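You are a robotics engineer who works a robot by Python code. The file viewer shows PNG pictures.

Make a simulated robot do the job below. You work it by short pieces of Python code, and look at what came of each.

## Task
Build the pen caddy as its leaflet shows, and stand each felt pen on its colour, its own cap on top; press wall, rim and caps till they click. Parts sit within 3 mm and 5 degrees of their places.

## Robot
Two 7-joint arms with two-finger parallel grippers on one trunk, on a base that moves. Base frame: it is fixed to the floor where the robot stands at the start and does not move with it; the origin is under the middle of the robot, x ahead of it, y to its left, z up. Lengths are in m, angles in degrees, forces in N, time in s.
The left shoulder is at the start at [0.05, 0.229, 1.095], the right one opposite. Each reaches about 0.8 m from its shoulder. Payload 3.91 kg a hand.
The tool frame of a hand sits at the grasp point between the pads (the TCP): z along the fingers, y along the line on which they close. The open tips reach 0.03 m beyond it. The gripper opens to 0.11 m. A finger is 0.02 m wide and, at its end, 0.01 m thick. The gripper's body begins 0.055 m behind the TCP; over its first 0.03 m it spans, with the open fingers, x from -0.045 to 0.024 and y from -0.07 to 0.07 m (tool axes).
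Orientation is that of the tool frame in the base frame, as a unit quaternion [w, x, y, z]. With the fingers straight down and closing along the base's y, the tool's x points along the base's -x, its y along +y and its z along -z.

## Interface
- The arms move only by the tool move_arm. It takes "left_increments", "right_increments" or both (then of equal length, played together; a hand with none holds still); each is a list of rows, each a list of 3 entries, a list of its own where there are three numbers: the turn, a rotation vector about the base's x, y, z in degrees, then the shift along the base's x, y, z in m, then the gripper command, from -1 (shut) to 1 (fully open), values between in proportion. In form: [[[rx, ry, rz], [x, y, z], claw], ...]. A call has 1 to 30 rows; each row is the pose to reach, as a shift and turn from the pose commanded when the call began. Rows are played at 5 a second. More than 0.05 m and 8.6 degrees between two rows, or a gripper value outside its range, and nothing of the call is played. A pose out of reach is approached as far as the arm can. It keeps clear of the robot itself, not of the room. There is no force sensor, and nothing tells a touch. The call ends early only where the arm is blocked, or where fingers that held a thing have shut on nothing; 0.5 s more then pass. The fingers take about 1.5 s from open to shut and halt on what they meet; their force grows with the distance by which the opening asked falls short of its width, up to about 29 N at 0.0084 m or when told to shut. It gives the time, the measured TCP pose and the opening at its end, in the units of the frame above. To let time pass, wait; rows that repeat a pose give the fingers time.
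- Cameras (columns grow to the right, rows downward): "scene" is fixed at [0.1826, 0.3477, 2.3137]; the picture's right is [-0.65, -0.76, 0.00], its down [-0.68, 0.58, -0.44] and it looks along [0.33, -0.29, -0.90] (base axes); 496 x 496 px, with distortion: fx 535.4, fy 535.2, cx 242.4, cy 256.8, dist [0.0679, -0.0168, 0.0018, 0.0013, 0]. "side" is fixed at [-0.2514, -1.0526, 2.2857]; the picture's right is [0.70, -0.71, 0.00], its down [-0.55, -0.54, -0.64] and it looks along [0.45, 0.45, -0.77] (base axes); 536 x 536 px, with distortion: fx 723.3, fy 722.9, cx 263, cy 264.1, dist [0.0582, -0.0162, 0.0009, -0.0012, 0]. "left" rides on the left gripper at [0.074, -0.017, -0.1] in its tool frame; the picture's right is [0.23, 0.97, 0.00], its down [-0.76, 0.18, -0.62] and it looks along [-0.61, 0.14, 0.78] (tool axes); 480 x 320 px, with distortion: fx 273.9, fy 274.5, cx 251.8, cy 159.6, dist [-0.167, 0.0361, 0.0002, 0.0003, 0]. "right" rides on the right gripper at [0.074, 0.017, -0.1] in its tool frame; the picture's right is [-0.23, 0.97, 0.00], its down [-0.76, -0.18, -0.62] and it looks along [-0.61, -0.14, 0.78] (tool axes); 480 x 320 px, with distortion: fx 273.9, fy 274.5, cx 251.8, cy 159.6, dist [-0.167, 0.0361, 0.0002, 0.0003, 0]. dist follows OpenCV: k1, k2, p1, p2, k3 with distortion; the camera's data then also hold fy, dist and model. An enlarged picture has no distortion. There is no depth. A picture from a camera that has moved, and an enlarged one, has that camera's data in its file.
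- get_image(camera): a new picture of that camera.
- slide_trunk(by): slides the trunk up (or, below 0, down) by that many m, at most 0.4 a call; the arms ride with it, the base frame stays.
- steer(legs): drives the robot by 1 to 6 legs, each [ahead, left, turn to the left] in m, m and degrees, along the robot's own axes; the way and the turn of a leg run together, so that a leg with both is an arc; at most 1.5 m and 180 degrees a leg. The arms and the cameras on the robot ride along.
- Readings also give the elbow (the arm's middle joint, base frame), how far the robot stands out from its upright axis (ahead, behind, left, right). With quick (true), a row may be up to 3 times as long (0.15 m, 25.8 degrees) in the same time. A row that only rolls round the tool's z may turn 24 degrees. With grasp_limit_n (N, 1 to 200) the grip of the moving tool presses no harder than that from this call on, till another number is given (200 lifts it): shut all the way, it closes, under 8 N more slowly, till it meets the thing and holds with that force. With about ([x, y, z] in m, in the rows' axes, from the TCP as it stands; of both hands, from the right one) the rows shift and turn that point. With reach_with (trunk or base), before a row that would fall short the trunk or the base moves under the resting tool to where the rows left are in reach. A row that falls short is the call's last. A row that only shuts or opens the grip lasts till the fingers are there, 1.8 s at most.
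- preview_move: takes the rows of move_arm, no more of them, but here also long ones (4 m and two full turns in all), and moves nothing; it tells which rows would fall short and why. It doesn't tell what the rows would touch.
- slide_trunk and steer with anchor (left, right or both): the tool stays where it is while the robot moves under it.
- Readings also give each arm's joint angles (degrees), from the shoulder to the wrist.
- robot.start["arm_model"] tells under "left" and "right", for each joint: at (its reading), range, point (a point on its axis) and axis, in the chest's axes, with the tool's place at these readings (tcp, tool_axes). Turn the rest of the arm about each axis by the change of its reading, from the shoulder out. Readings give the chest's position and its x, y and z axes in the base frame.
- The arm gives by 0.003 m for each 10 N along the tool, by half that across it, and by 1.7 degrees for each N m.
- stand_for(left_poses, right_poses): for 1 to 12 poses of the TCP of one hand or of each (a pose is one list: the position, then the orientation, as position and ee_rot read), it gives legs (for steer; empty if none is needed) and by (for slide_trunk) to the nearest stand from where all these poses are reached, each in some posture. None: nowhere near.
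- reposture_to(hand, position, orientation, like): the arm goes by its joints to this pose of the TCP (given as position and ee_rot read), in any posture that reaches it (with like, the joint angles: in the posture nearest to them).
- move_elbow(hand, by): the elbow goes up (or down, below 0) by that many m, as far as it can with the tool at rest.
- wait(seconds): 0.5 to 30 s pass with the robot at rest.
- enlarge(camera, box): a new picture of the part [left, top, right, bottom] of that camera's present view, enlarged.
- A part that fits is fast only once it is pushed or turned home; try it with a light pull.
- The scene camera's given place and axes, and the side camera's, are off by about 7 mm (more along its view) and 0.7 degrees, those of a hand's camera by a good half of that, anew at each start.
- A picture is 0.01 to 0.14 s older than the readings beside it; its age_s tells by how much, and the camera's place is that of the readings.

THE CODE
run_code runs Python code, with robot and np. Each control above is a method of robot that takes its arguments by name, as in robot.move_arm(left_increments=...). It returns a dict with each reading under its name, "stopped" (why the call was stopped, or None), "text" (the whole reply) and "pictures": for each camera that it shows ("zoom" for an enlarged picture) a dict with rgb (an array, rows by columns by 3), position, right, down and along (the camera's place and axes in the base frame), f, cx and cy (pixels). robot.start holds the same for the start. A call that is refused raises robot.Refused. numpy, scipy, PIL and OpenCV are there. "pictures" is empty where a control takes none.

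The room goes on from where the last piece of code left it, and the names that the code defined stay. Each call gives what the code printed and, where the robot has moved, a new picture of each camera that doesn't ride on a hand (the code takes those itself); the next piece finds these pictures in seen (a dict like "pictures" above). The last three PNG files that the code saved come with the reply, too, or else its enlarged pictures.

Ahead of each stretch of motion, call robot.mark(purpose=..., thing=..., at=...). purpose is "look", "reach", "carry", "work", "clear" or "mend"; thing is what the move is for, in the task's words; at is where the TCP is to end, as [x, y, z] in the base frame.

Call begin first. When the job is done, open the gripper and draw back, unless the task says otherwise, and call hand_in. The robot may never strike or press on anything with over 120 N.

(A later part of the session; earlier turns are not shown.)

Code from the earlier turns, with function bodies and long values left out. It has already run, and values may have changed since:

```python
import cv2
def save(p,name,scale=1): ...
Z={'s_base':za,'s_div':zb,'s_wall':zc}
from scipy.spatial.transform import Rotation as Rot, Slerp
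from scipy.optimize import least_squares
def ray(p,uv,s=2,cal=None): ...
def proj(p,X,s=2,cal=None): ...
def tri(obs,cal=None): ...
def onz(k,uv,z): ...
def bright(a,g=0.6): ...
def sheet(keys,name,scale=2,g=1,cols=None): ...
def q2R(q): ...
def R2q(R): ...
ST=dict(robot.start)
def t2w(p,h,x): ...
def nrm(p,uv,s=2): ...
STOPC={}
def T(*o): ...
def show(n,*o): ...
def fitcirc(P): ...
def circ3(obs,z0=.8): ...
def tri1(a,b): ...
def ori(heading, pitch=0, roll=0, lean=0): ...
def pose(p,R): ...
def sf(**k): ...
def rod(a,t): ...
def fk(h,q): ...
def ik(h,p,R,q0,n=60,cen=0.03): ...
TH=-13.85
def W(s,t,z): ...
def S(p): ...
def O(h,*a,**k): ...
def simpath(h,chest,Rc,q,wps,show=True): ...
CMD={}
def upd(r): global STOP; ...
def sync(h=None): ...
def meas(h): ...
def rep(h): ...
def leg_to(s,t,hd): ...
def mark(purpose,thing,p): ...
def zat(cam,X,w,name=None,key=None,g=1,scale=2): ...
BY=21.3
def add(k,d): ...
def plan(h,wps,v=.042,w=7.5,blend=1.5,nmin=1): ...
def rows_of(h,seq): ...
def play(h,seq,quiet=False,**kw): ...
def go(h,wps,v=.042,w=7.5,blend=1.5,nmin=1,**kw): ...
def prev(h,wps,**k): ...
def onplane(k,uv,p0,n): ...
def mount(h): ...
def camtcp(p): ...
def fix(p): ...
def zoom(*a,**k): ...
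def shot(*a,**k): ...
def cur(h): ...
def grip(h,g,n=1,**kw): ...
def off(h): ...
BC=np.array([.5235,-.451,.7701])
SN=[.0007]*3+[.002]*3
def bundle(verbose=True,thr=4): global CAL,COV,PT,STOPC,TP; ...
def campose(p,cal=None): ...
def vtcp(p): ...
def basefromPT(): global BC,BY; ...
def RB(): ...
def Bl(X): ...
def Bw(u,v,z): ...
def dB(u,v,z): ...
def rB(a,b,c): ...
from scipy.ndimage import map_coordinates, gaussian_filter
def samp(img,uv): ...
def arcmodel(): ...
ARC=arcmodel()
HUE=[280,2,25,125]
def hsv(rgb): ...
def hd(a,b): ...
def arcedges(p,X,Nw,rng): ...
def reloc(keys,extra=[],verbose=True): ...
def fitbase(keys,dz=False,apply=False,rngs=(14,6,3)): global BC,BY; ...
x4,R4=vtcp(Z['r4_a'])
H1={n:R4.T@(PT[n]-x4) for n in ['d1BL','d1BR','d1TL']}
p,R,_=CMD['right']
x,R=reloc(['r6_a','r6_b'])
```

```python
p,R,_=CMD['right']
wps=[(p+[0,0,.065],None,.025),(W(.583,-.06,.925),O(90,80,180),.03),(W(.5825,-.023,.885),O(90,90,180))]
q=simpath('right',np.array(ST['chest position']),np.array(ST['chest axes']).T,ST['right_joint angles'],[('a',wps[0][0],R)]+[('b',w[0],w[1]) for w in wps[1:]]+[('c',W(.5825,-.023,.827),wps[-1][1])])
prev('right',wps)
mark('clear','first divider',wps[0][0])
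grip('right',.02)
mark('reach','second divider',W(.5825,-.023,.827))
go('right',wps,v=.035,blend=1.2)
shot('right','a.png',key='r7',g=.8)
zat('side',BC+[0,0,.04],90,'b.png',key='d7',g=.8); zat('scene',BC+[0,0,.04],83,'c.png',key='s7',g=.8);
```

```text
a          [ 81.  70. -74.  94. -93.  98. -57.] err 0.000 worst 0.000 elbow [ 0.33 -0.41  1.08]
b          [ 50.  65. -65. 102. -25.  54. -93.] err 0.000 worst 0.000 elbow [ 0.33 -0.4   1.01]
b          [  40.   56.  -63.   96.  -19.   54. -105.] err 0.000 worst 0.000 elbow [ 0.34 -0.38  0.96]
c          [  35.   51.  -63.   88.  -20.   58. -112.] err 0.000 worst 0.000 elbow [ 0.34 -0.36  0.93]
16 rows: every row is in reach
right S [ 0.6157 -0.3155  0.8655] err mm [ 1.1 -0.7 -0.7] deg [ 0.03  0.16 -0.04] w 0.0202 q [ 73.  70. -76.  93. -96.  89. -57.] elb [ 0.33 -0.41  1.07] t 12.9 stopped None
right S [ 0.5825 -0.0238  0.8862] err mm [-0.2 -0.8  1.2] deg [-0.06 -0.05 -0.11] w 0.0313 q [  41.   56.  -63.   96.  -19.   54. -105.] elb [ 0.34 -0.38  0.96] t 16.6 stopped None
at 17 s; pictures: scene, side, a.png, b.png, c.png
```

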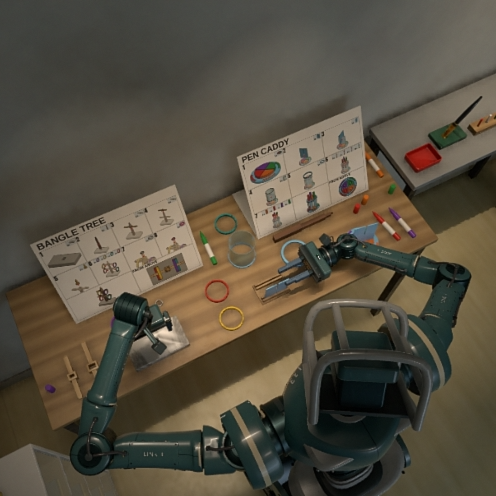

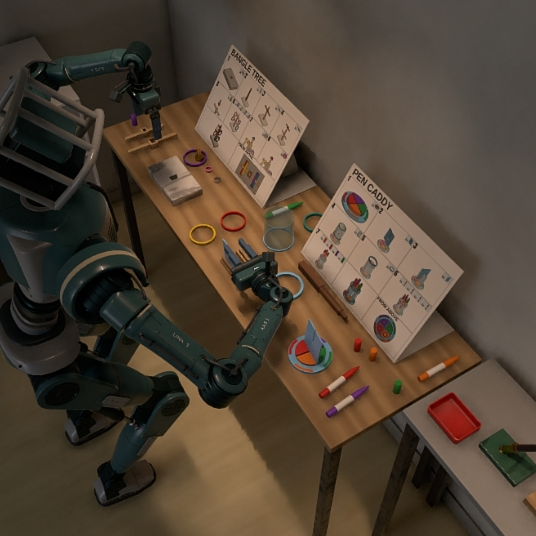

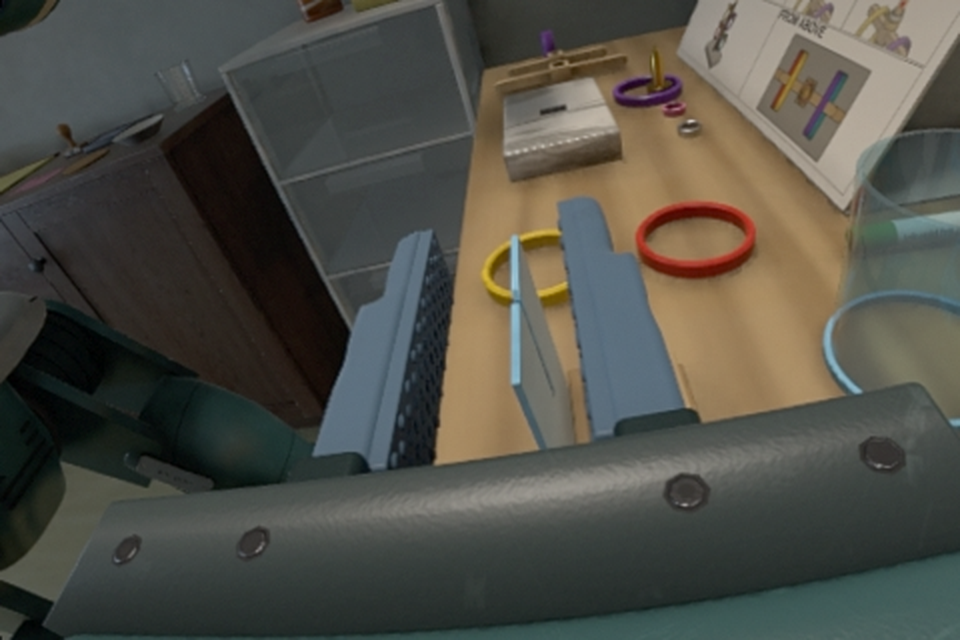

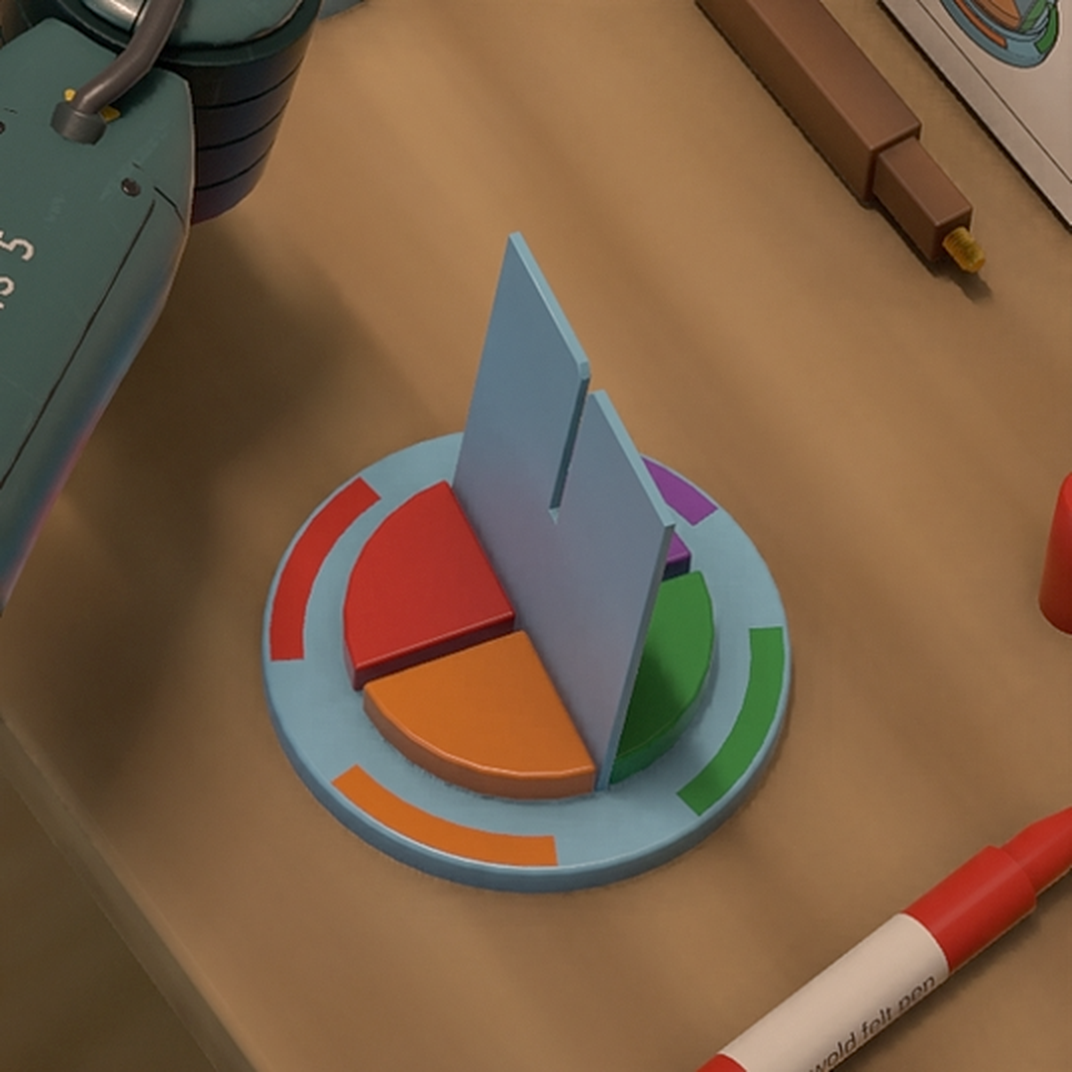

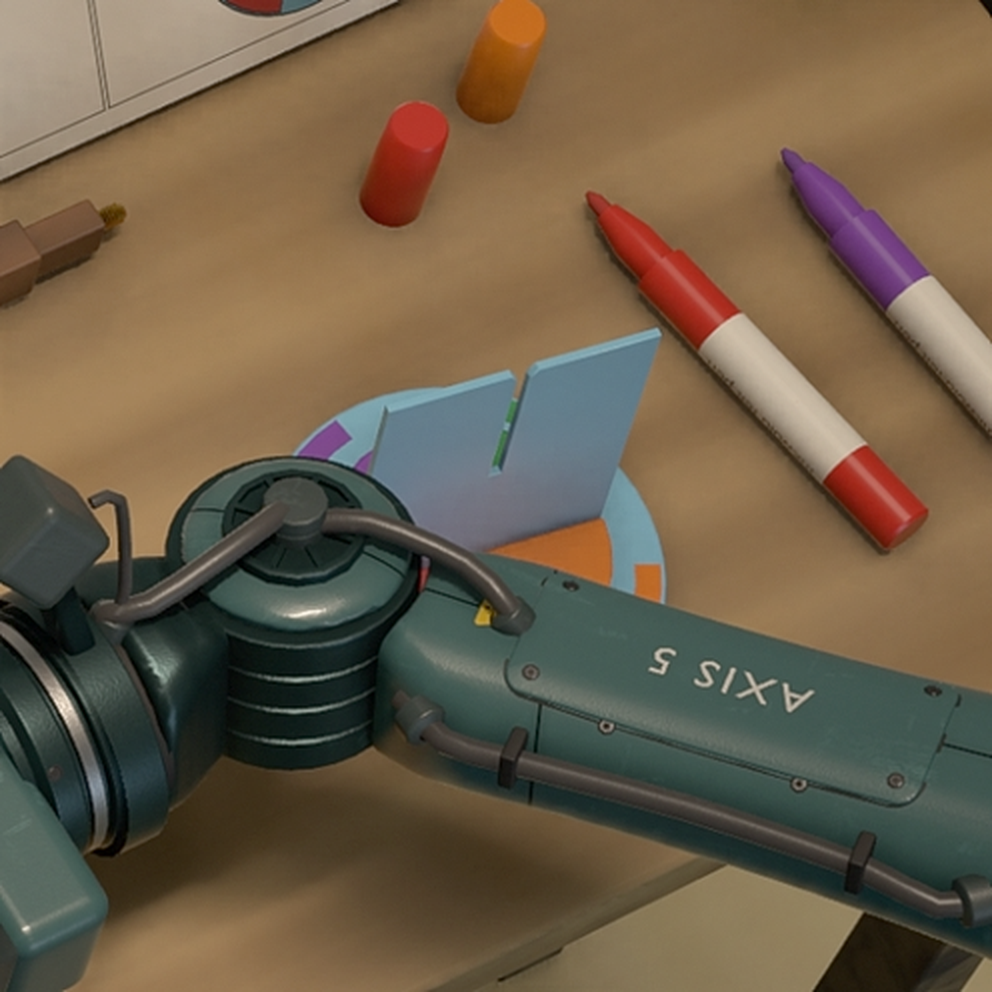

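```python
for a,b in [((388,408),(515,235)),((657,331),(671,525)),((495,470),(555,513))]:
    X,e=tri([('s7',a),('d7',b)]); print(Bl(X),e)
print(S(PT['rackNL']),S(PT['rackFR']),S(camtcp(Z['r7'])[0]))
for n in ['nearTL','nearTR']: print(proj(Z['r7'],PT[n]))
seq=plan('right',[(W(.5845,-.0235,.827),None,.018)],v=.02); seq.append((seq[-1][0],seq[-1][1],0))
play('right',seq)
shot('right','a.png',key='r8',g=.8); print(S(camtcp(Z['r8'])[0]))
zat('scene',W(.5845,0,.827),83,'c.png',key='s8',g=.8);
```

```text
[ 8.94 37.04 92.93] [0.2, 0.2]
[  9.11 -37.93  92.56] [0.2, 0.2]
[ 3.49 -0.41 47.42] [0.2, 0.2]
[0.5724 0.0692 0.767 ] [ 0.6415 -0.0291  0.7674] [ 0.5833 -0.0243  0.8859]
[518.0598 225.46  ]
[524.6696 366.0766]
right S [ 0.5857 -0.0243  0.8259] err mm [ 1.  -1.1 -1.1] deg [ 0.1  -0.13  0.18] w 0.0014 q [  36.   50.  -63.   87.  -20.   58. -112.] elb [ 0.34 -0.36  0.93] t 18.7 stopped None
[ 0.5843 -0.0228  0.8247]
at 19 s; pictures: scene, side, a.png, c.png
```

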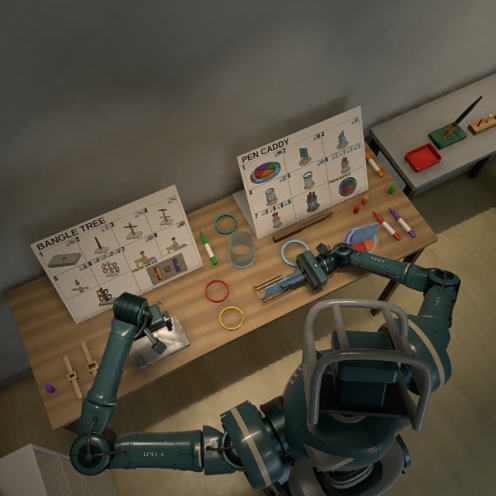

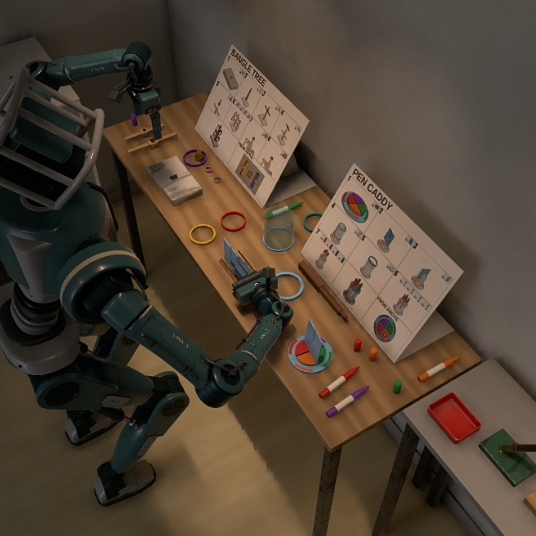

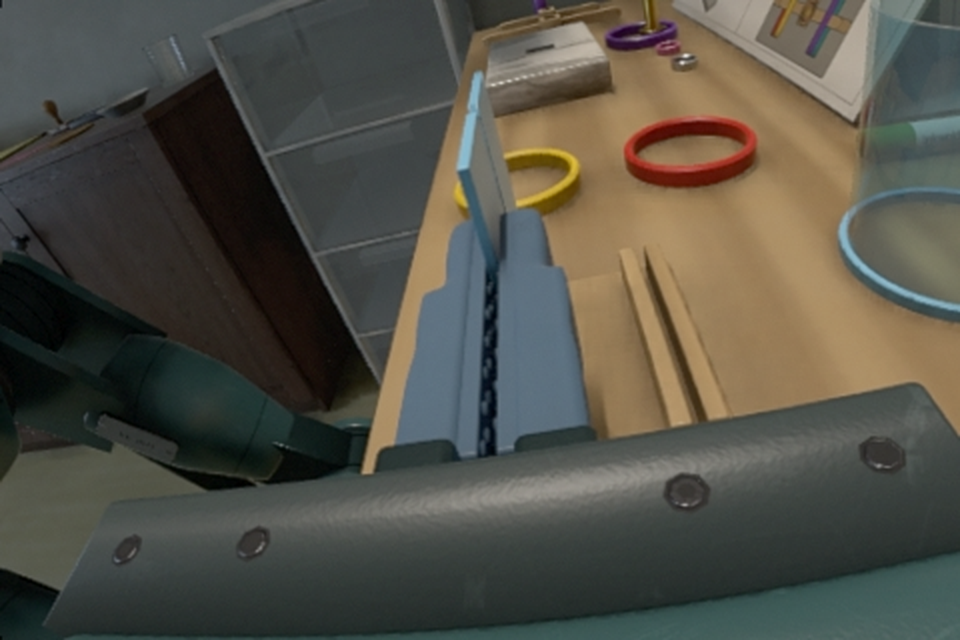

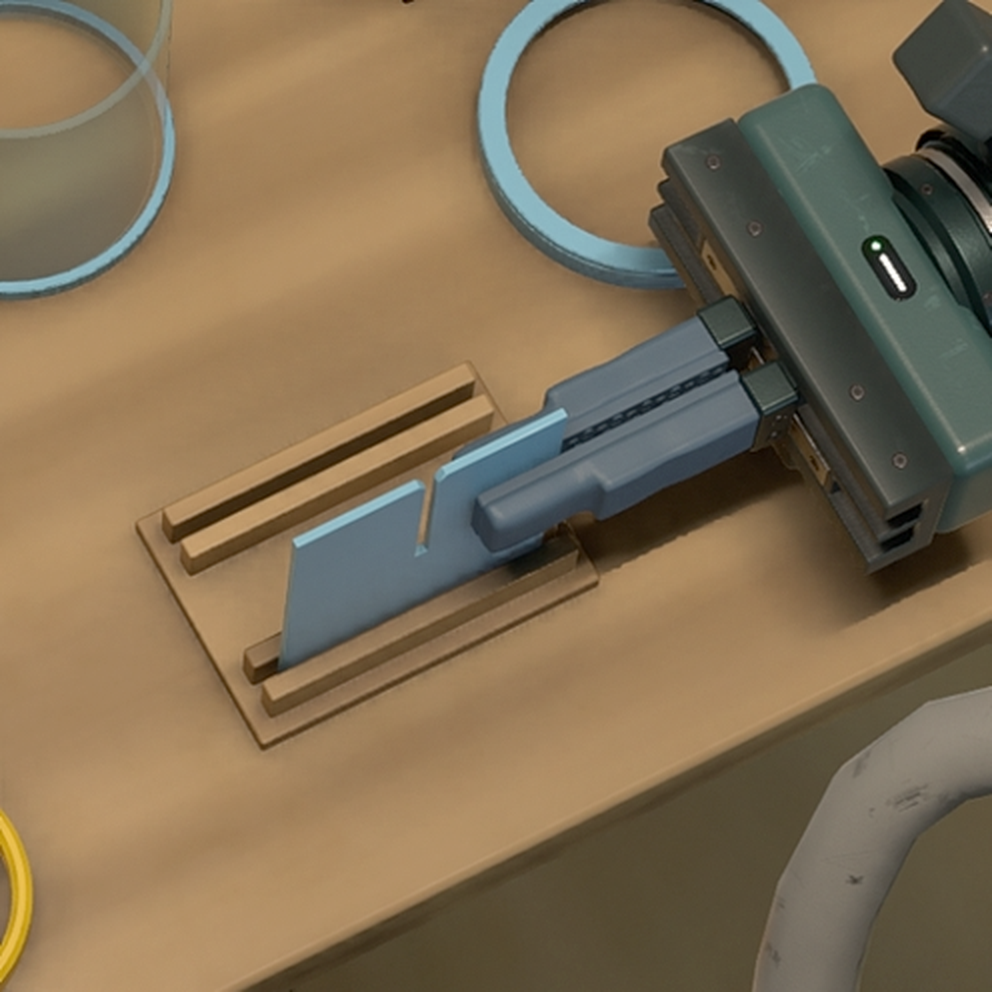

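```python
def simw(h,wps):
    R=CMD[h][1]; L=[]
    for i,w in enumerate(wps):
        R=w[1] if len(w)>1 and w[1] is not None else R; L.append((str(i),np.array(w[0]),R))
    return simpath(h,np.array(ST['chest position']),np.array(ST['chest axes']).T,ST[h+'_joint angles'],L)
zoom('right',[180,25,300,105],key='r8_a')
fitbase(['d7'],apply=True)
p,R,_=CMD['right']; hd2=BY-45-TH
end=Bw(-39,-.4,140)
wps=[(p+[0,0,.06],)]+[(p*(1-u)+end*u+[0,0,.925-(p*(1-u)+end*u)[2]],O(90+(hd2-90)*u,90,180+180*u)) for u in(.2,.4,.6,.8,1)]+[(end,)]
simw('right',wps+[(Bw(-43,0,35),)]); prev('right',wps); prev('right',wps+[(Bw(-43,0,35),)])
```

```text
base shift (u,v,z) mm [-0.21  0.17  0.  ] yaw -0.15 n [84] med px 0.265
0          [  39.   55.  -61.   96.  -20.   54. -104.] err 0.000 worst 0.000 elbow [ 0.34 -0.37  0.96]
1          [ 32.  72. -56. 111.  -1.  36. -80.] err 0.000 worst 0.000 elbow [ 0.28 -0.42  1.01]
2          [ 14.  84. -46. 120.  40.  27. -83.] err 0.000 worst 0.000 elbow [ 0.24 -0.44  1.05]
3          [  5.  93. -46. 126.  87.  36. -90.] err 0.000 worst 0.000 elbow [ 0.22 -0.44  1.1 ]
4          [  5.  96. -51. 130. 112.  51. -73.] err 0.000 worst 0.000 elbow [ 0.22 -0.44  1.12]
5          [  8.  95. -53. 131. 130.  65. -50.] err 0.000 worst 0.000 elbow [ 0.22 -0.44  1.11]
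6          [  7.  92. -54. 129. 128.  65. -49.] err 0.000 worst 0.000 elbow [ 0.22 -0.44  1.1 ]
7          [  3.  76. -58. 113. 114.  65. -45.] err 0.000 worst 0.000 elbow [ 0.23 -0.43  1.01]
30 rows: every row is in reach
33 rows: right hand would fall short: row 30 (row 30: joint 6 at its end (1 is at the shoulder); short by 0.008 m and 245.0 degrees; another posture of the arm reaches the last pose; with reach_with the robot looks for a place from which the rows are in reach)
at 19 s; pictures: scene, side, 100_zoom.png
```

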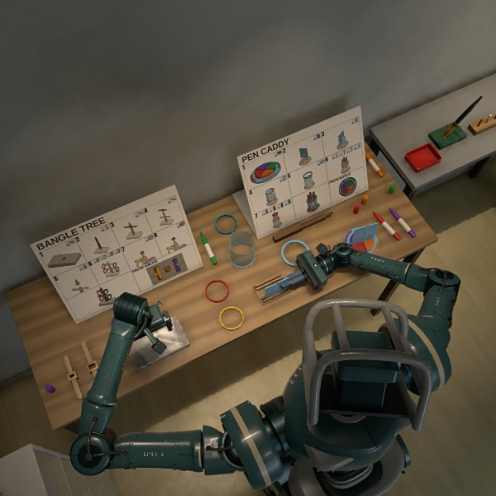

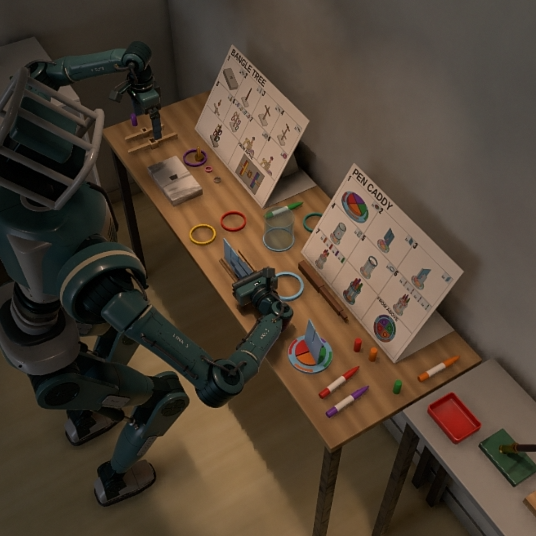

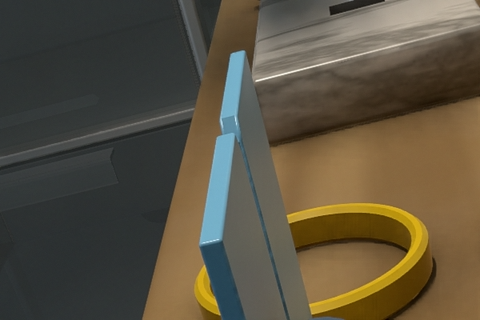

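```python
def rows_of(h,seq):
    p0,R0,_=CMD[h]; out=[]; last=np.zeros(3)
    for p,R,g in seq:
        r=np.degrees(Rot.from_matrix(R@R0.T).as_rotvec()); a=np.linalg.norm(r)
        if a>90:
            r2=r*(a-360)/a
            if np.linalg.norm(r2-last)<np.linalg.norm(r-last): r=r2
        last=r; out.append([r.tolist(),(p-p0).tolist(),float(np.clip(2*g/.11-1,-1,1))])
    return out
prev('right',wps+[(Bw(-43,0,35),)])
print(np.round([r[0] for r in rows_of('right',plan('right',wps))][-8:]))
```

```text
33 rows: every row is in reach
[[116.  88. -32.]
 [124.  88. -29.]
 [132.  87. -24.]
 [140.  86. -18.]
 [148.  84. -12.]
 [155.  82.  -6.]
 [160.  80.  -1.]
 [162.  79.  -0.]]
at 19 s; pictures: scene, side
```

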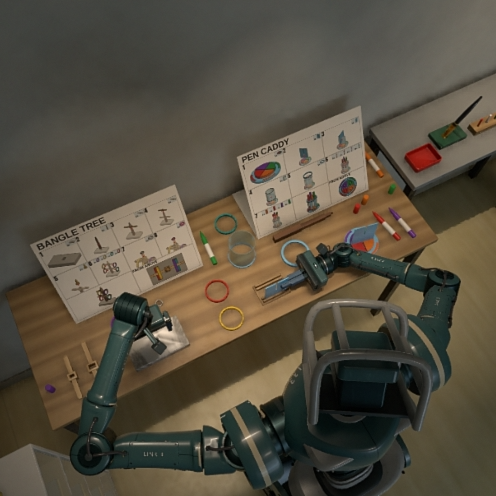

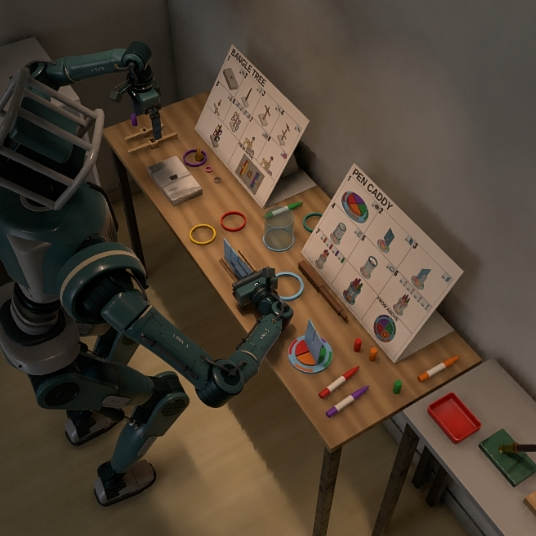

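```python
mark('carry','second divider',Bw(-43,0,35))
seq=plan('right',wps)
try: play('right',seq)
except robot.Refused as e:
    print(e); play('right',seq[:15]); play('right',seq[15:])
shot('right','a.png',key='r9',g=.8)
zat('side',BC+[0,0,.08],90,'b.png',key='d9',g=.8); zat('scene',BC+[0,0,.08],83,'c.png',key='s9',g=.8);
```

```text
right S [ 0.5776 -0.3066  0.9115] err mm [ 0.1 -0.7  1.2] deg [-0.02 -0.08 -0.19] w 0.0014 q [ 11.  93. -57. 130. 129.  65. -50.] elb [ 0.22 -0.44  1.1 ] t 25.2 stopped None
at 25 s; pictures: scene, side, a.png, b.png, c.png
```

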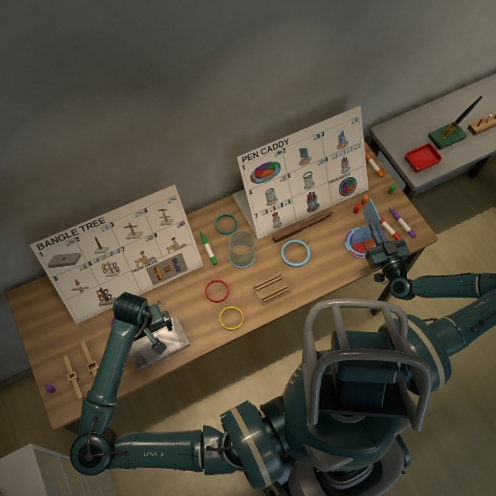

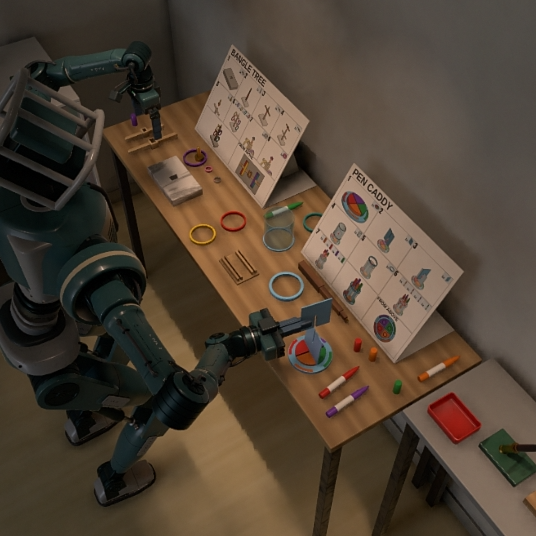

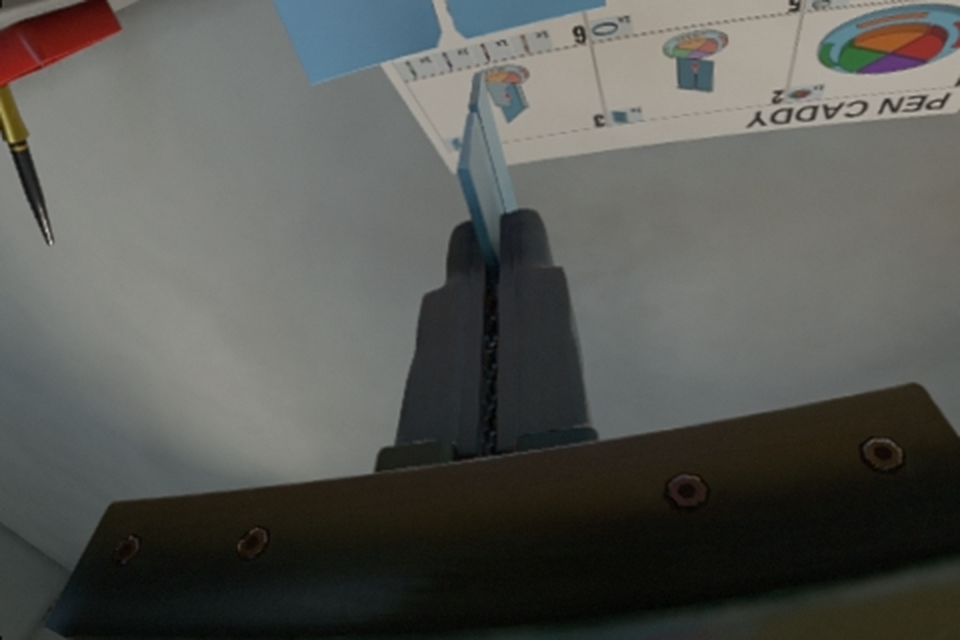

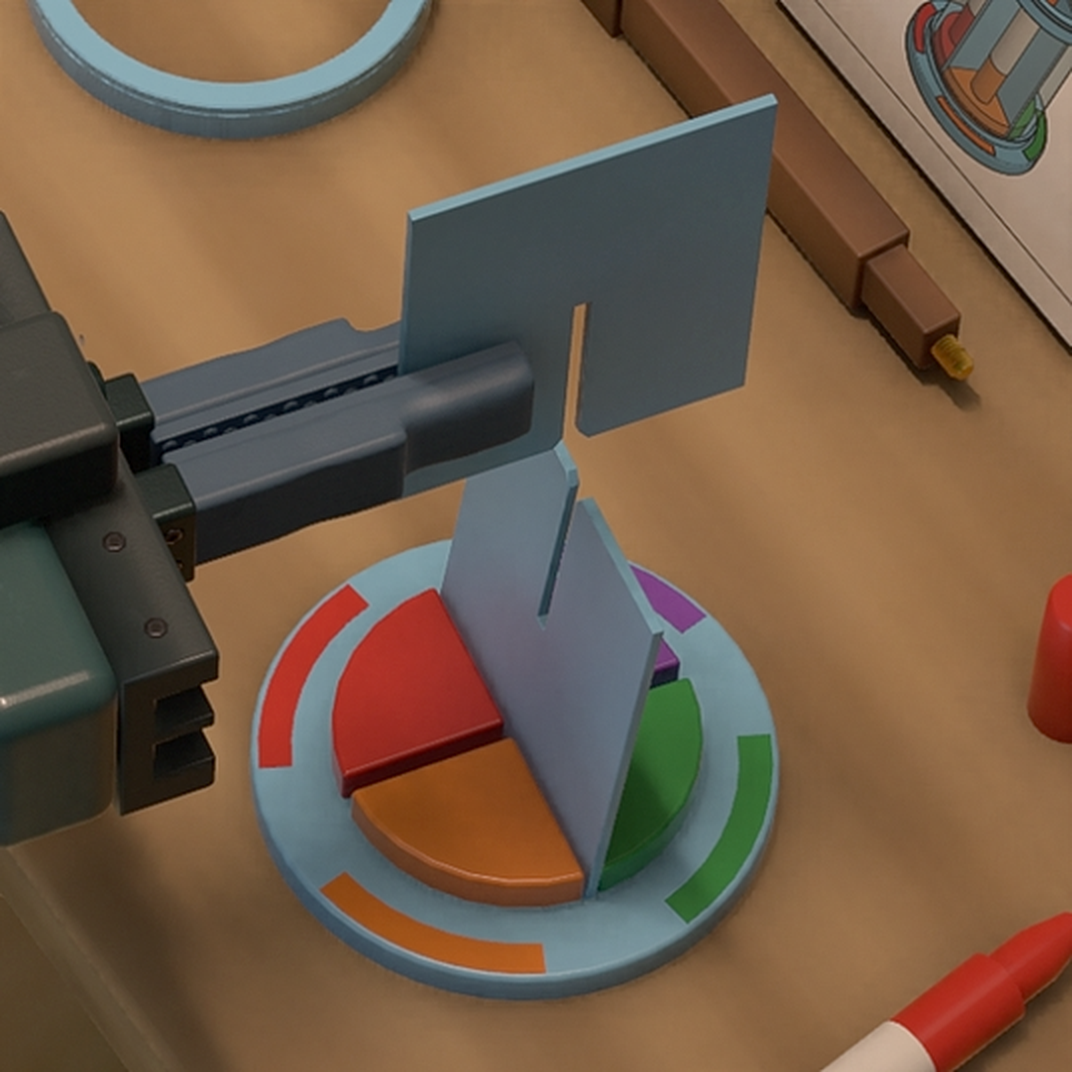

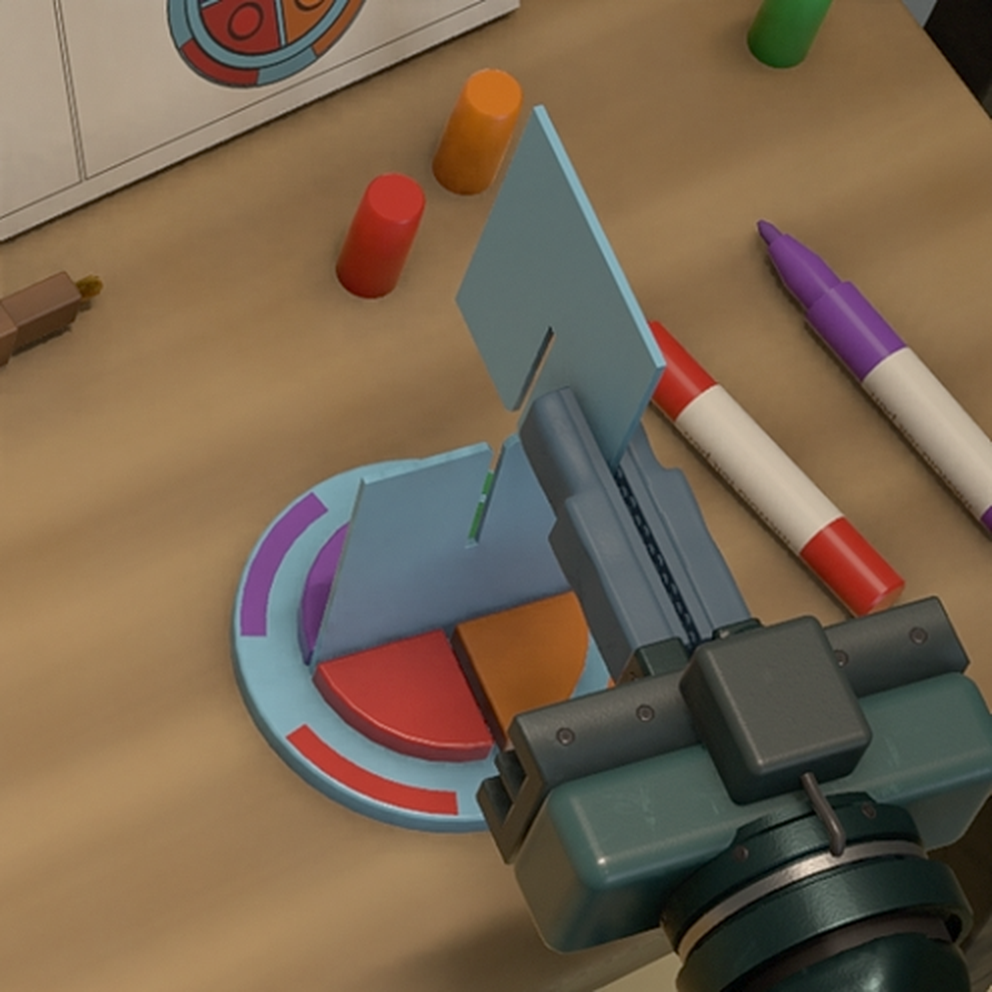

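```python
for a,b in [((539,107),(773,98)),((661,366),(410,216)),((457,298),(745,385))]:
    X,e=tri([('s9',a),('d9',b)]); print(Bl(X),e)
zoom('right',[145,0,310,110],key='r9_a'); zoom('right',[190,0,280,60],key='r9_b'); sheet(['r9_a','r9_b'],'a.png')
zoom('right',[180,25,300,105],key='r9_c'); sheet(['r8_a','r9_c'],'b.png')
```

```text
[ 42.98  -0.14 203.65] [0.0, 0.0]
[-32.17   0.27 203.06] [0.1, 0.1]
[ 44.44  -0.19 108.25] [0.0, 0.0]
at 25 s; pictures: a.png, b.png
```

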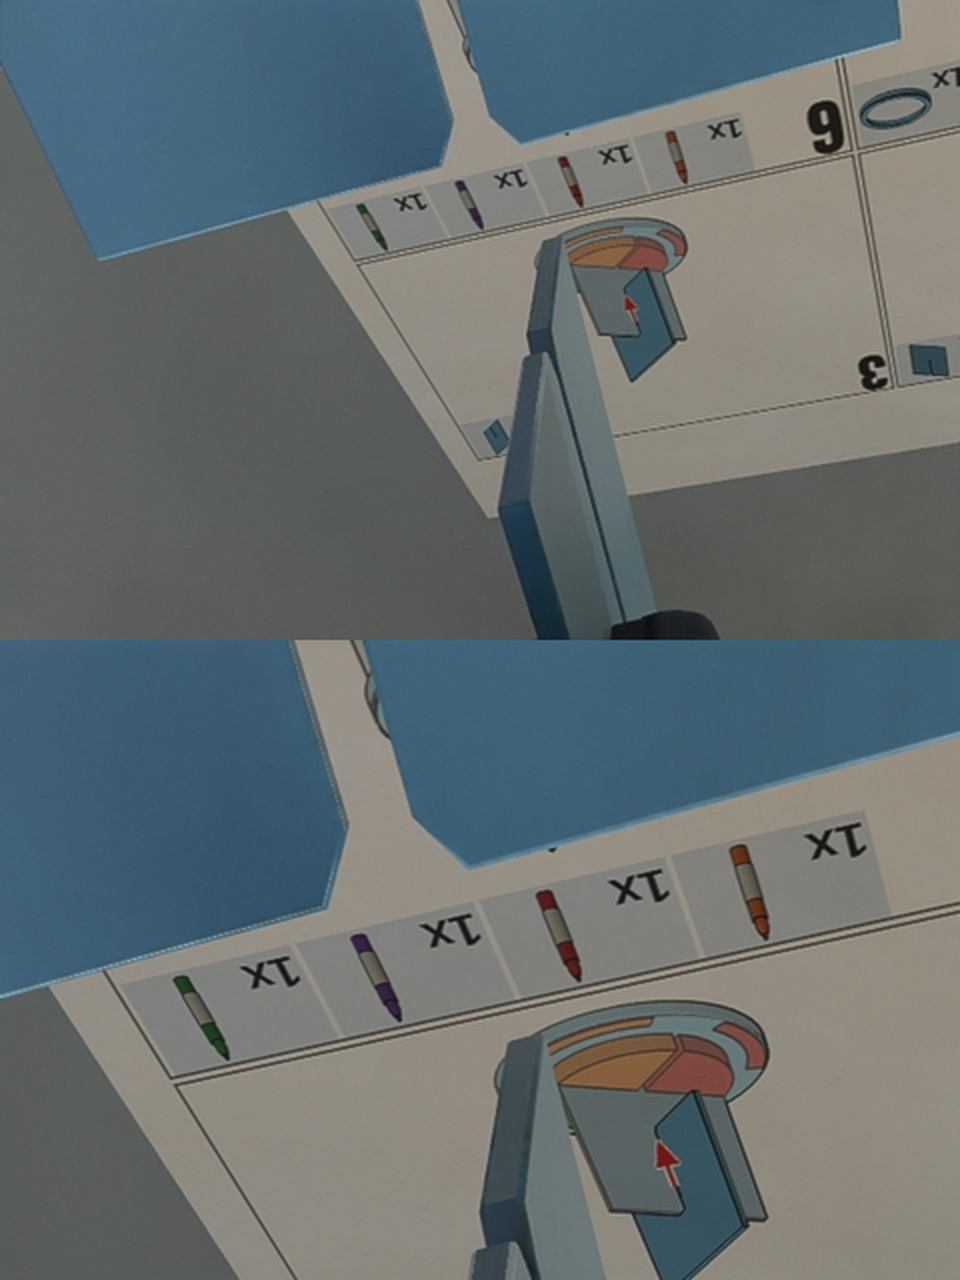

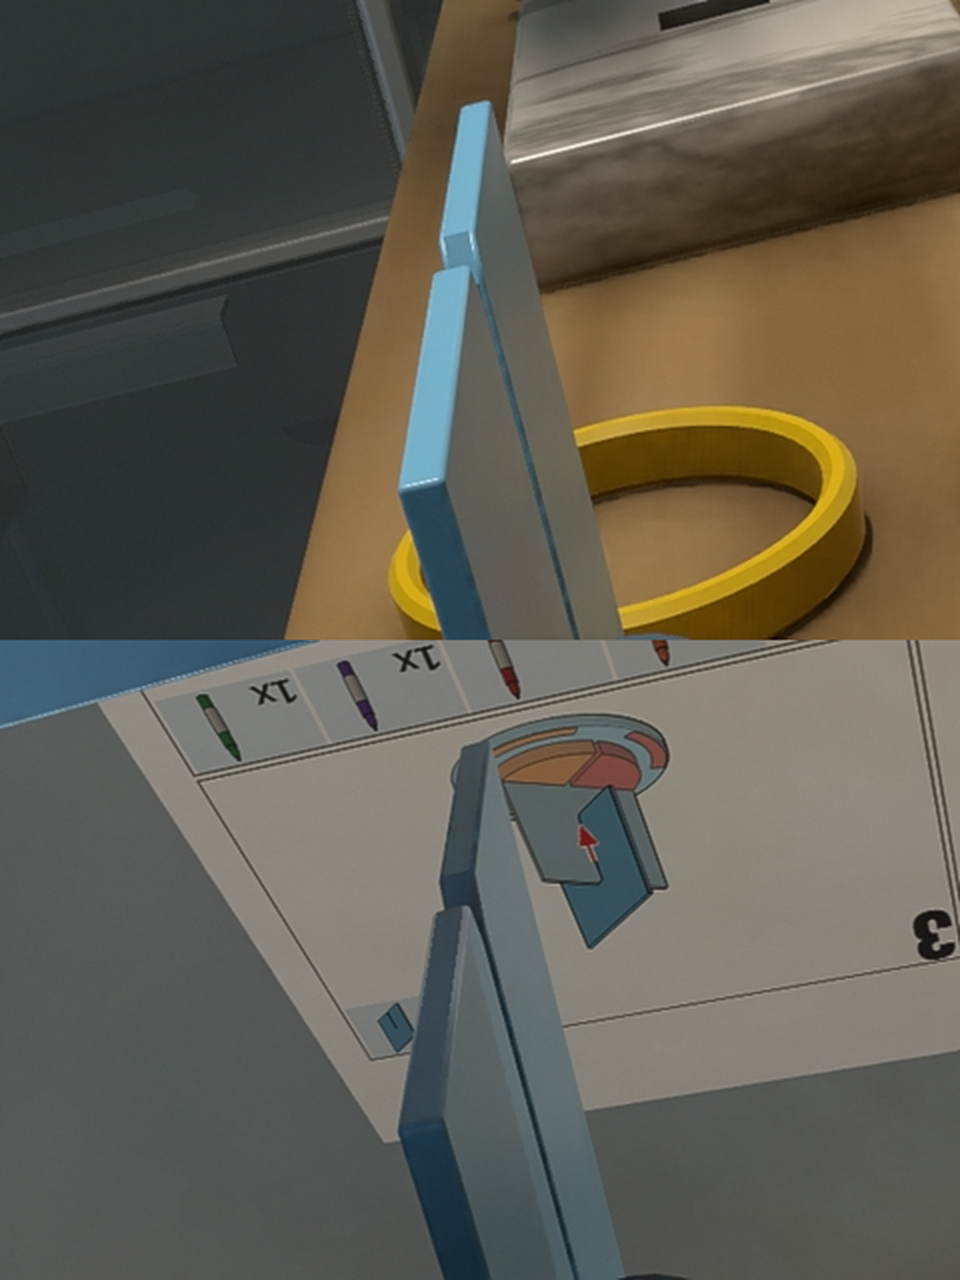

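```python
U=RB()[:,0]; V=RB()[:,1]
x,R=vtcp(Z['r9_a']); print('tcp',Bl(x),'cmd',Bl(CMD['right'][0]))
for k,uv in [('r9_a',(99,260)),('r9_a',(901,40)),('r9_b',(343,187)),('r9_b',(412,176)),('r9_b',(325,267)),('r9_b',(469,229))]: print(Bl(onplane(k,uv,Bw(8,0,0),U)))
print('div2 at far chamfer',[Bl(onplane('r9_b',uv,Bw(10,0,0),U)) for uv in [(480,568),(523,559)]])
print('div2 near corner',[Bl(onplane('r9_c',uv,Bw(-31.5,0,0),U)) for uv in [(398,490),(446,480)]])
print('div2 far corner',[Bl(onplane('r9_c',uv,Bw(43.7,0,0),U)) for uv in [(461,106),(490,100)]])
print('slot top d2',Bl(onplane('d9',(584,303),Bw(0,-1.2,0),V)),'slot bottom d1',Bl(onplane('d9',(541,629),Bw(0,-2.2,0),V)),Bl(onplane('d9',(543,617),Bw(0,1.4,0),V)))
print('mouth',[Bl(onplane('d9',uv,Bw(0,-1.2,0),V)) for uv in [(589,436),(745,385),(404,497),(562,432)]])
```

```text
tcp [-37.48  -1.48 143.14] cmd [-39.   -0.4 140. ]
[  8.   -41.02  93.69]
[ 8.   35.63 93.48]
[ 8.   -4.59 90.32]
[ 8.   -1.08 90.67]
[ 8.   -6.61 93.58]
[ 8.    1.03 93.63]
div2 at far chamfer [array([ 10.  ,  -3.31, 110.38]), array([ 10.  ,  -0.86, 110.47])]
div2 near corner [array([-31.5 ,  -3.25, 110.84]), array([-31.5 ,  -0.57, 110.9 ])]
div2 far corner [array([ 43.7 ,  -3.42, 110.01]), array([ 43.7 ,  -0.96, 110.12])]
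slot top d2 [  5.81  -1.2  157.26] slot bottom d1 [ 2.49 -2.2  46.91] [ 4.65  1.4  45.06]
mouth [array([  9.76,  -1.2 , 110.21]), array([ 43.8 ,  -1.2 , 109.87]), array([-30.18,  -1.2 , 110.44]), array([  3.63,  -1.2 , 114.84])]
at 25 s; pictures: none, as the robot has not moved
```

```python
p,R,_=CMD['right']; R2=rB(0,.45,0)@R
def at(u,v,z): return p+dB(u-6.05,v-0.05,z-109.7)
go('right',[(at(3.7,-.6,100),R2),(at(3.7,-.6,43),),(at(0,-.2,29),),(at(0,-.1,14),)],v=.009,blend=.6)
shot('right','a.png',key='r10',g=.8)
zat('side',BC+[0,0,.05],90,'b.png',key='d10',g=.8); zat('scene',BC+[0,0,.05],83,'c.png',key='s10',g=.8); fitbase(['d10','s10']);
```

```text
right S [ 0.5726 -0.305   0.8142] err mm [ 1.2 -0.2 -0.4] deg [ 0.06 -0.05 -0.35] w 0.0014 q [ 11.  79. -66. 116. 117.  68. -45.] elb [ 0.23 -0.43  1.02] t 28.0 stopped None
base shift (u,v,z) mm [0.06 0.05 0.  ] yaw -0.07 n [62, 61] med px 0.285
at 28 s; pictures: scene, side, a.png, b.png, c.png
```

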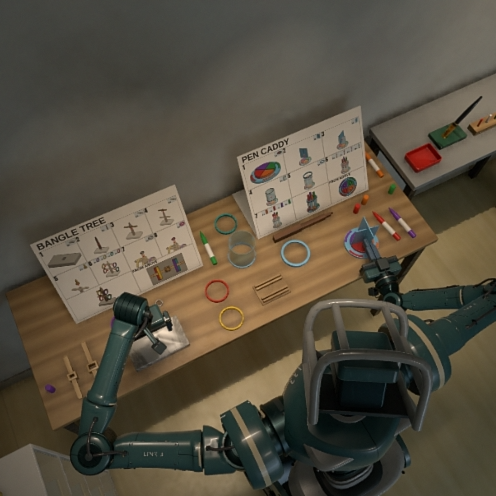

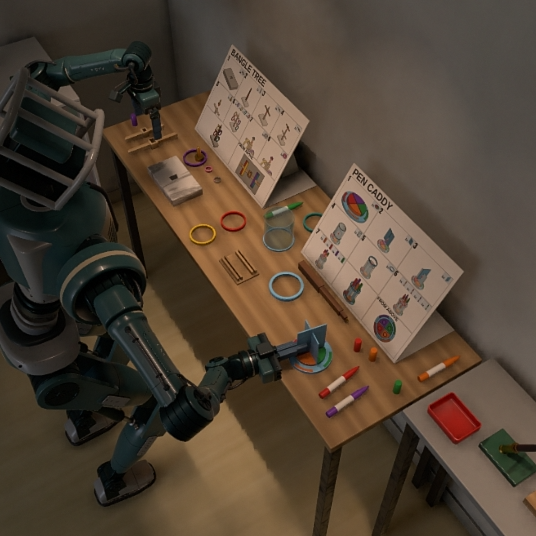

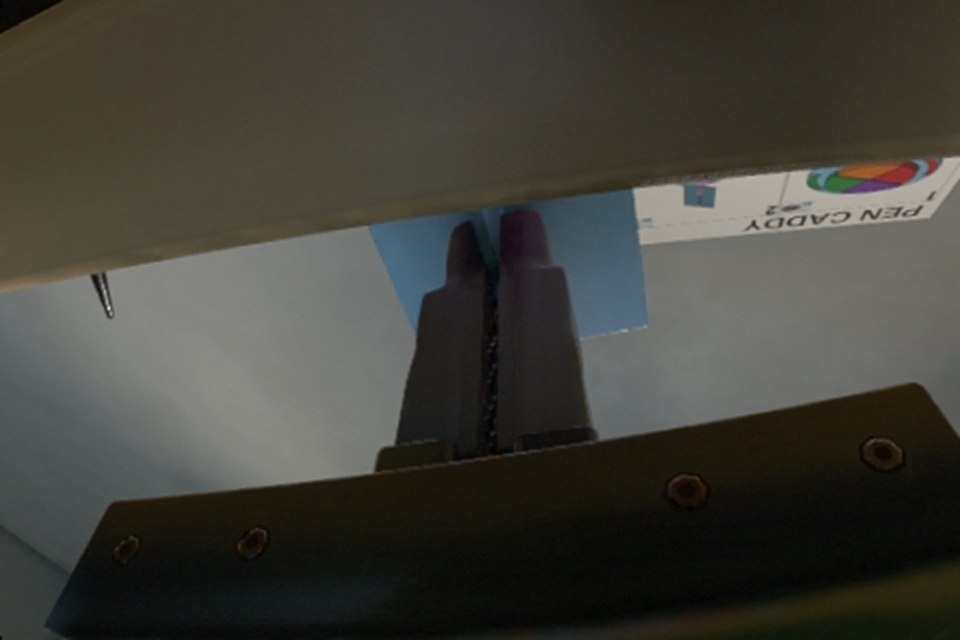

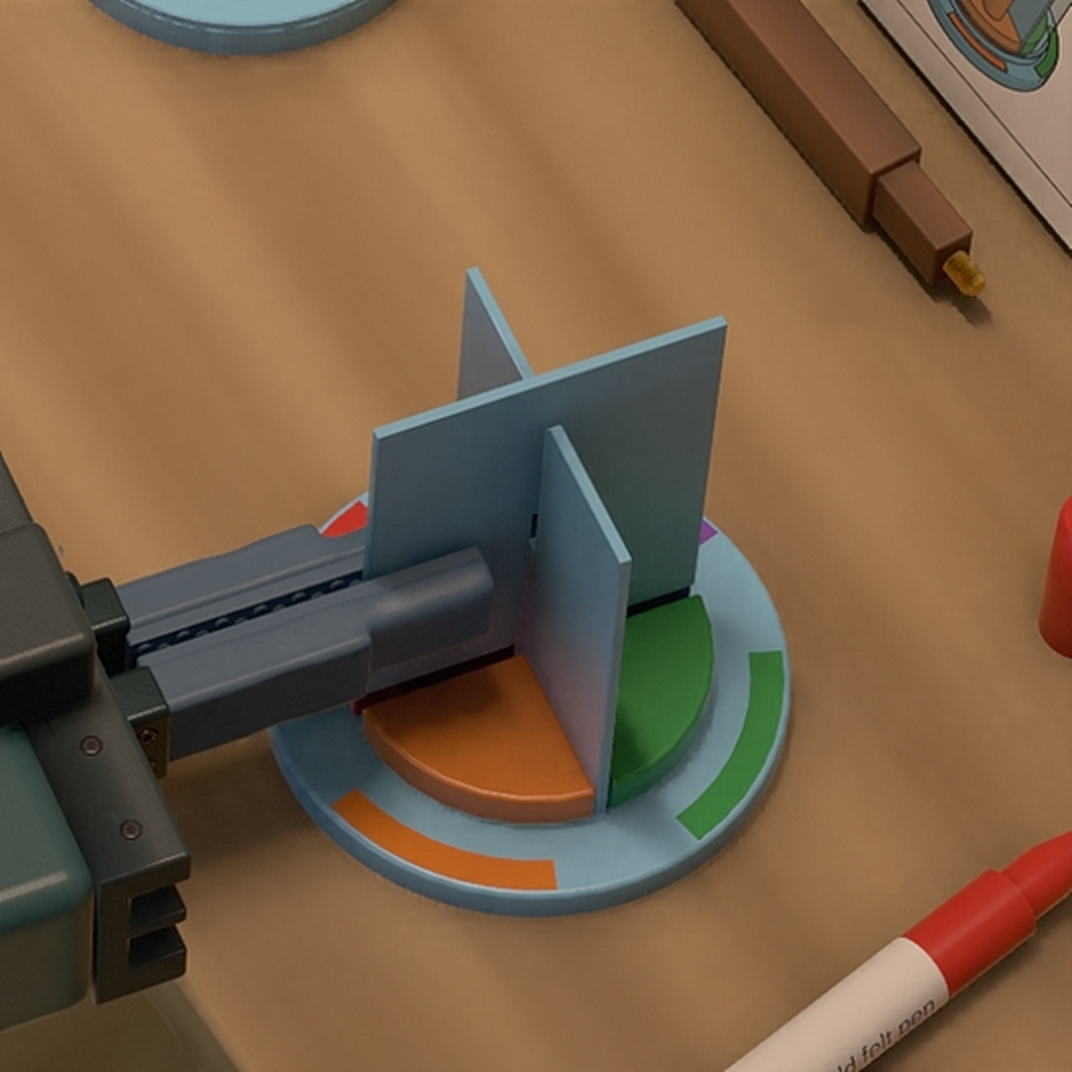

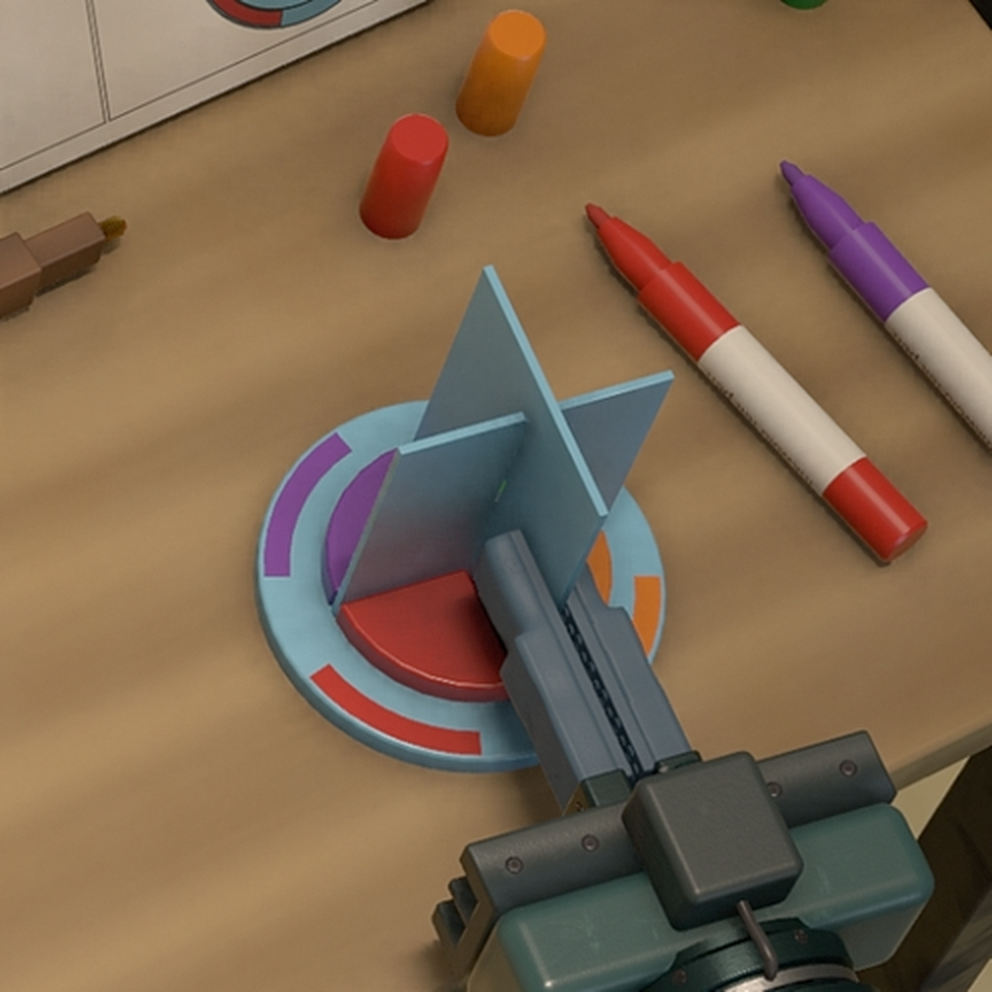

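```python
for a,b in [((488,267),(724,319)),((603,513),(376,433)),((399,449),(472,269)),((671,374),(626,561))]:
    X,e=tri([('s10',a),('d10',b)]); print(Bl(X),e)
print([Bl(onplane('d10',uv,Bw(0,-1.2,0),V)) for uv in [(695,583),(400,682),(510,645)]])
```

```text
[ 37.43   0.12 105.59] [0.0, 0.0]
[-37.64   0.37 106.02] [0.3, 0.3]
[ 0.07 37.6  93.4 ] [0.4, 0.4]
[ -0.19 -37.72  93.13] [0.2, 0.2]
[array([37.02, -1.2 , 12.52]), array([-29.62,  -1.2 ,  13.13]), array([-4.92, -1.2 , 12.94])]
at 28 s; pictures: none, as the robot has not moved
```

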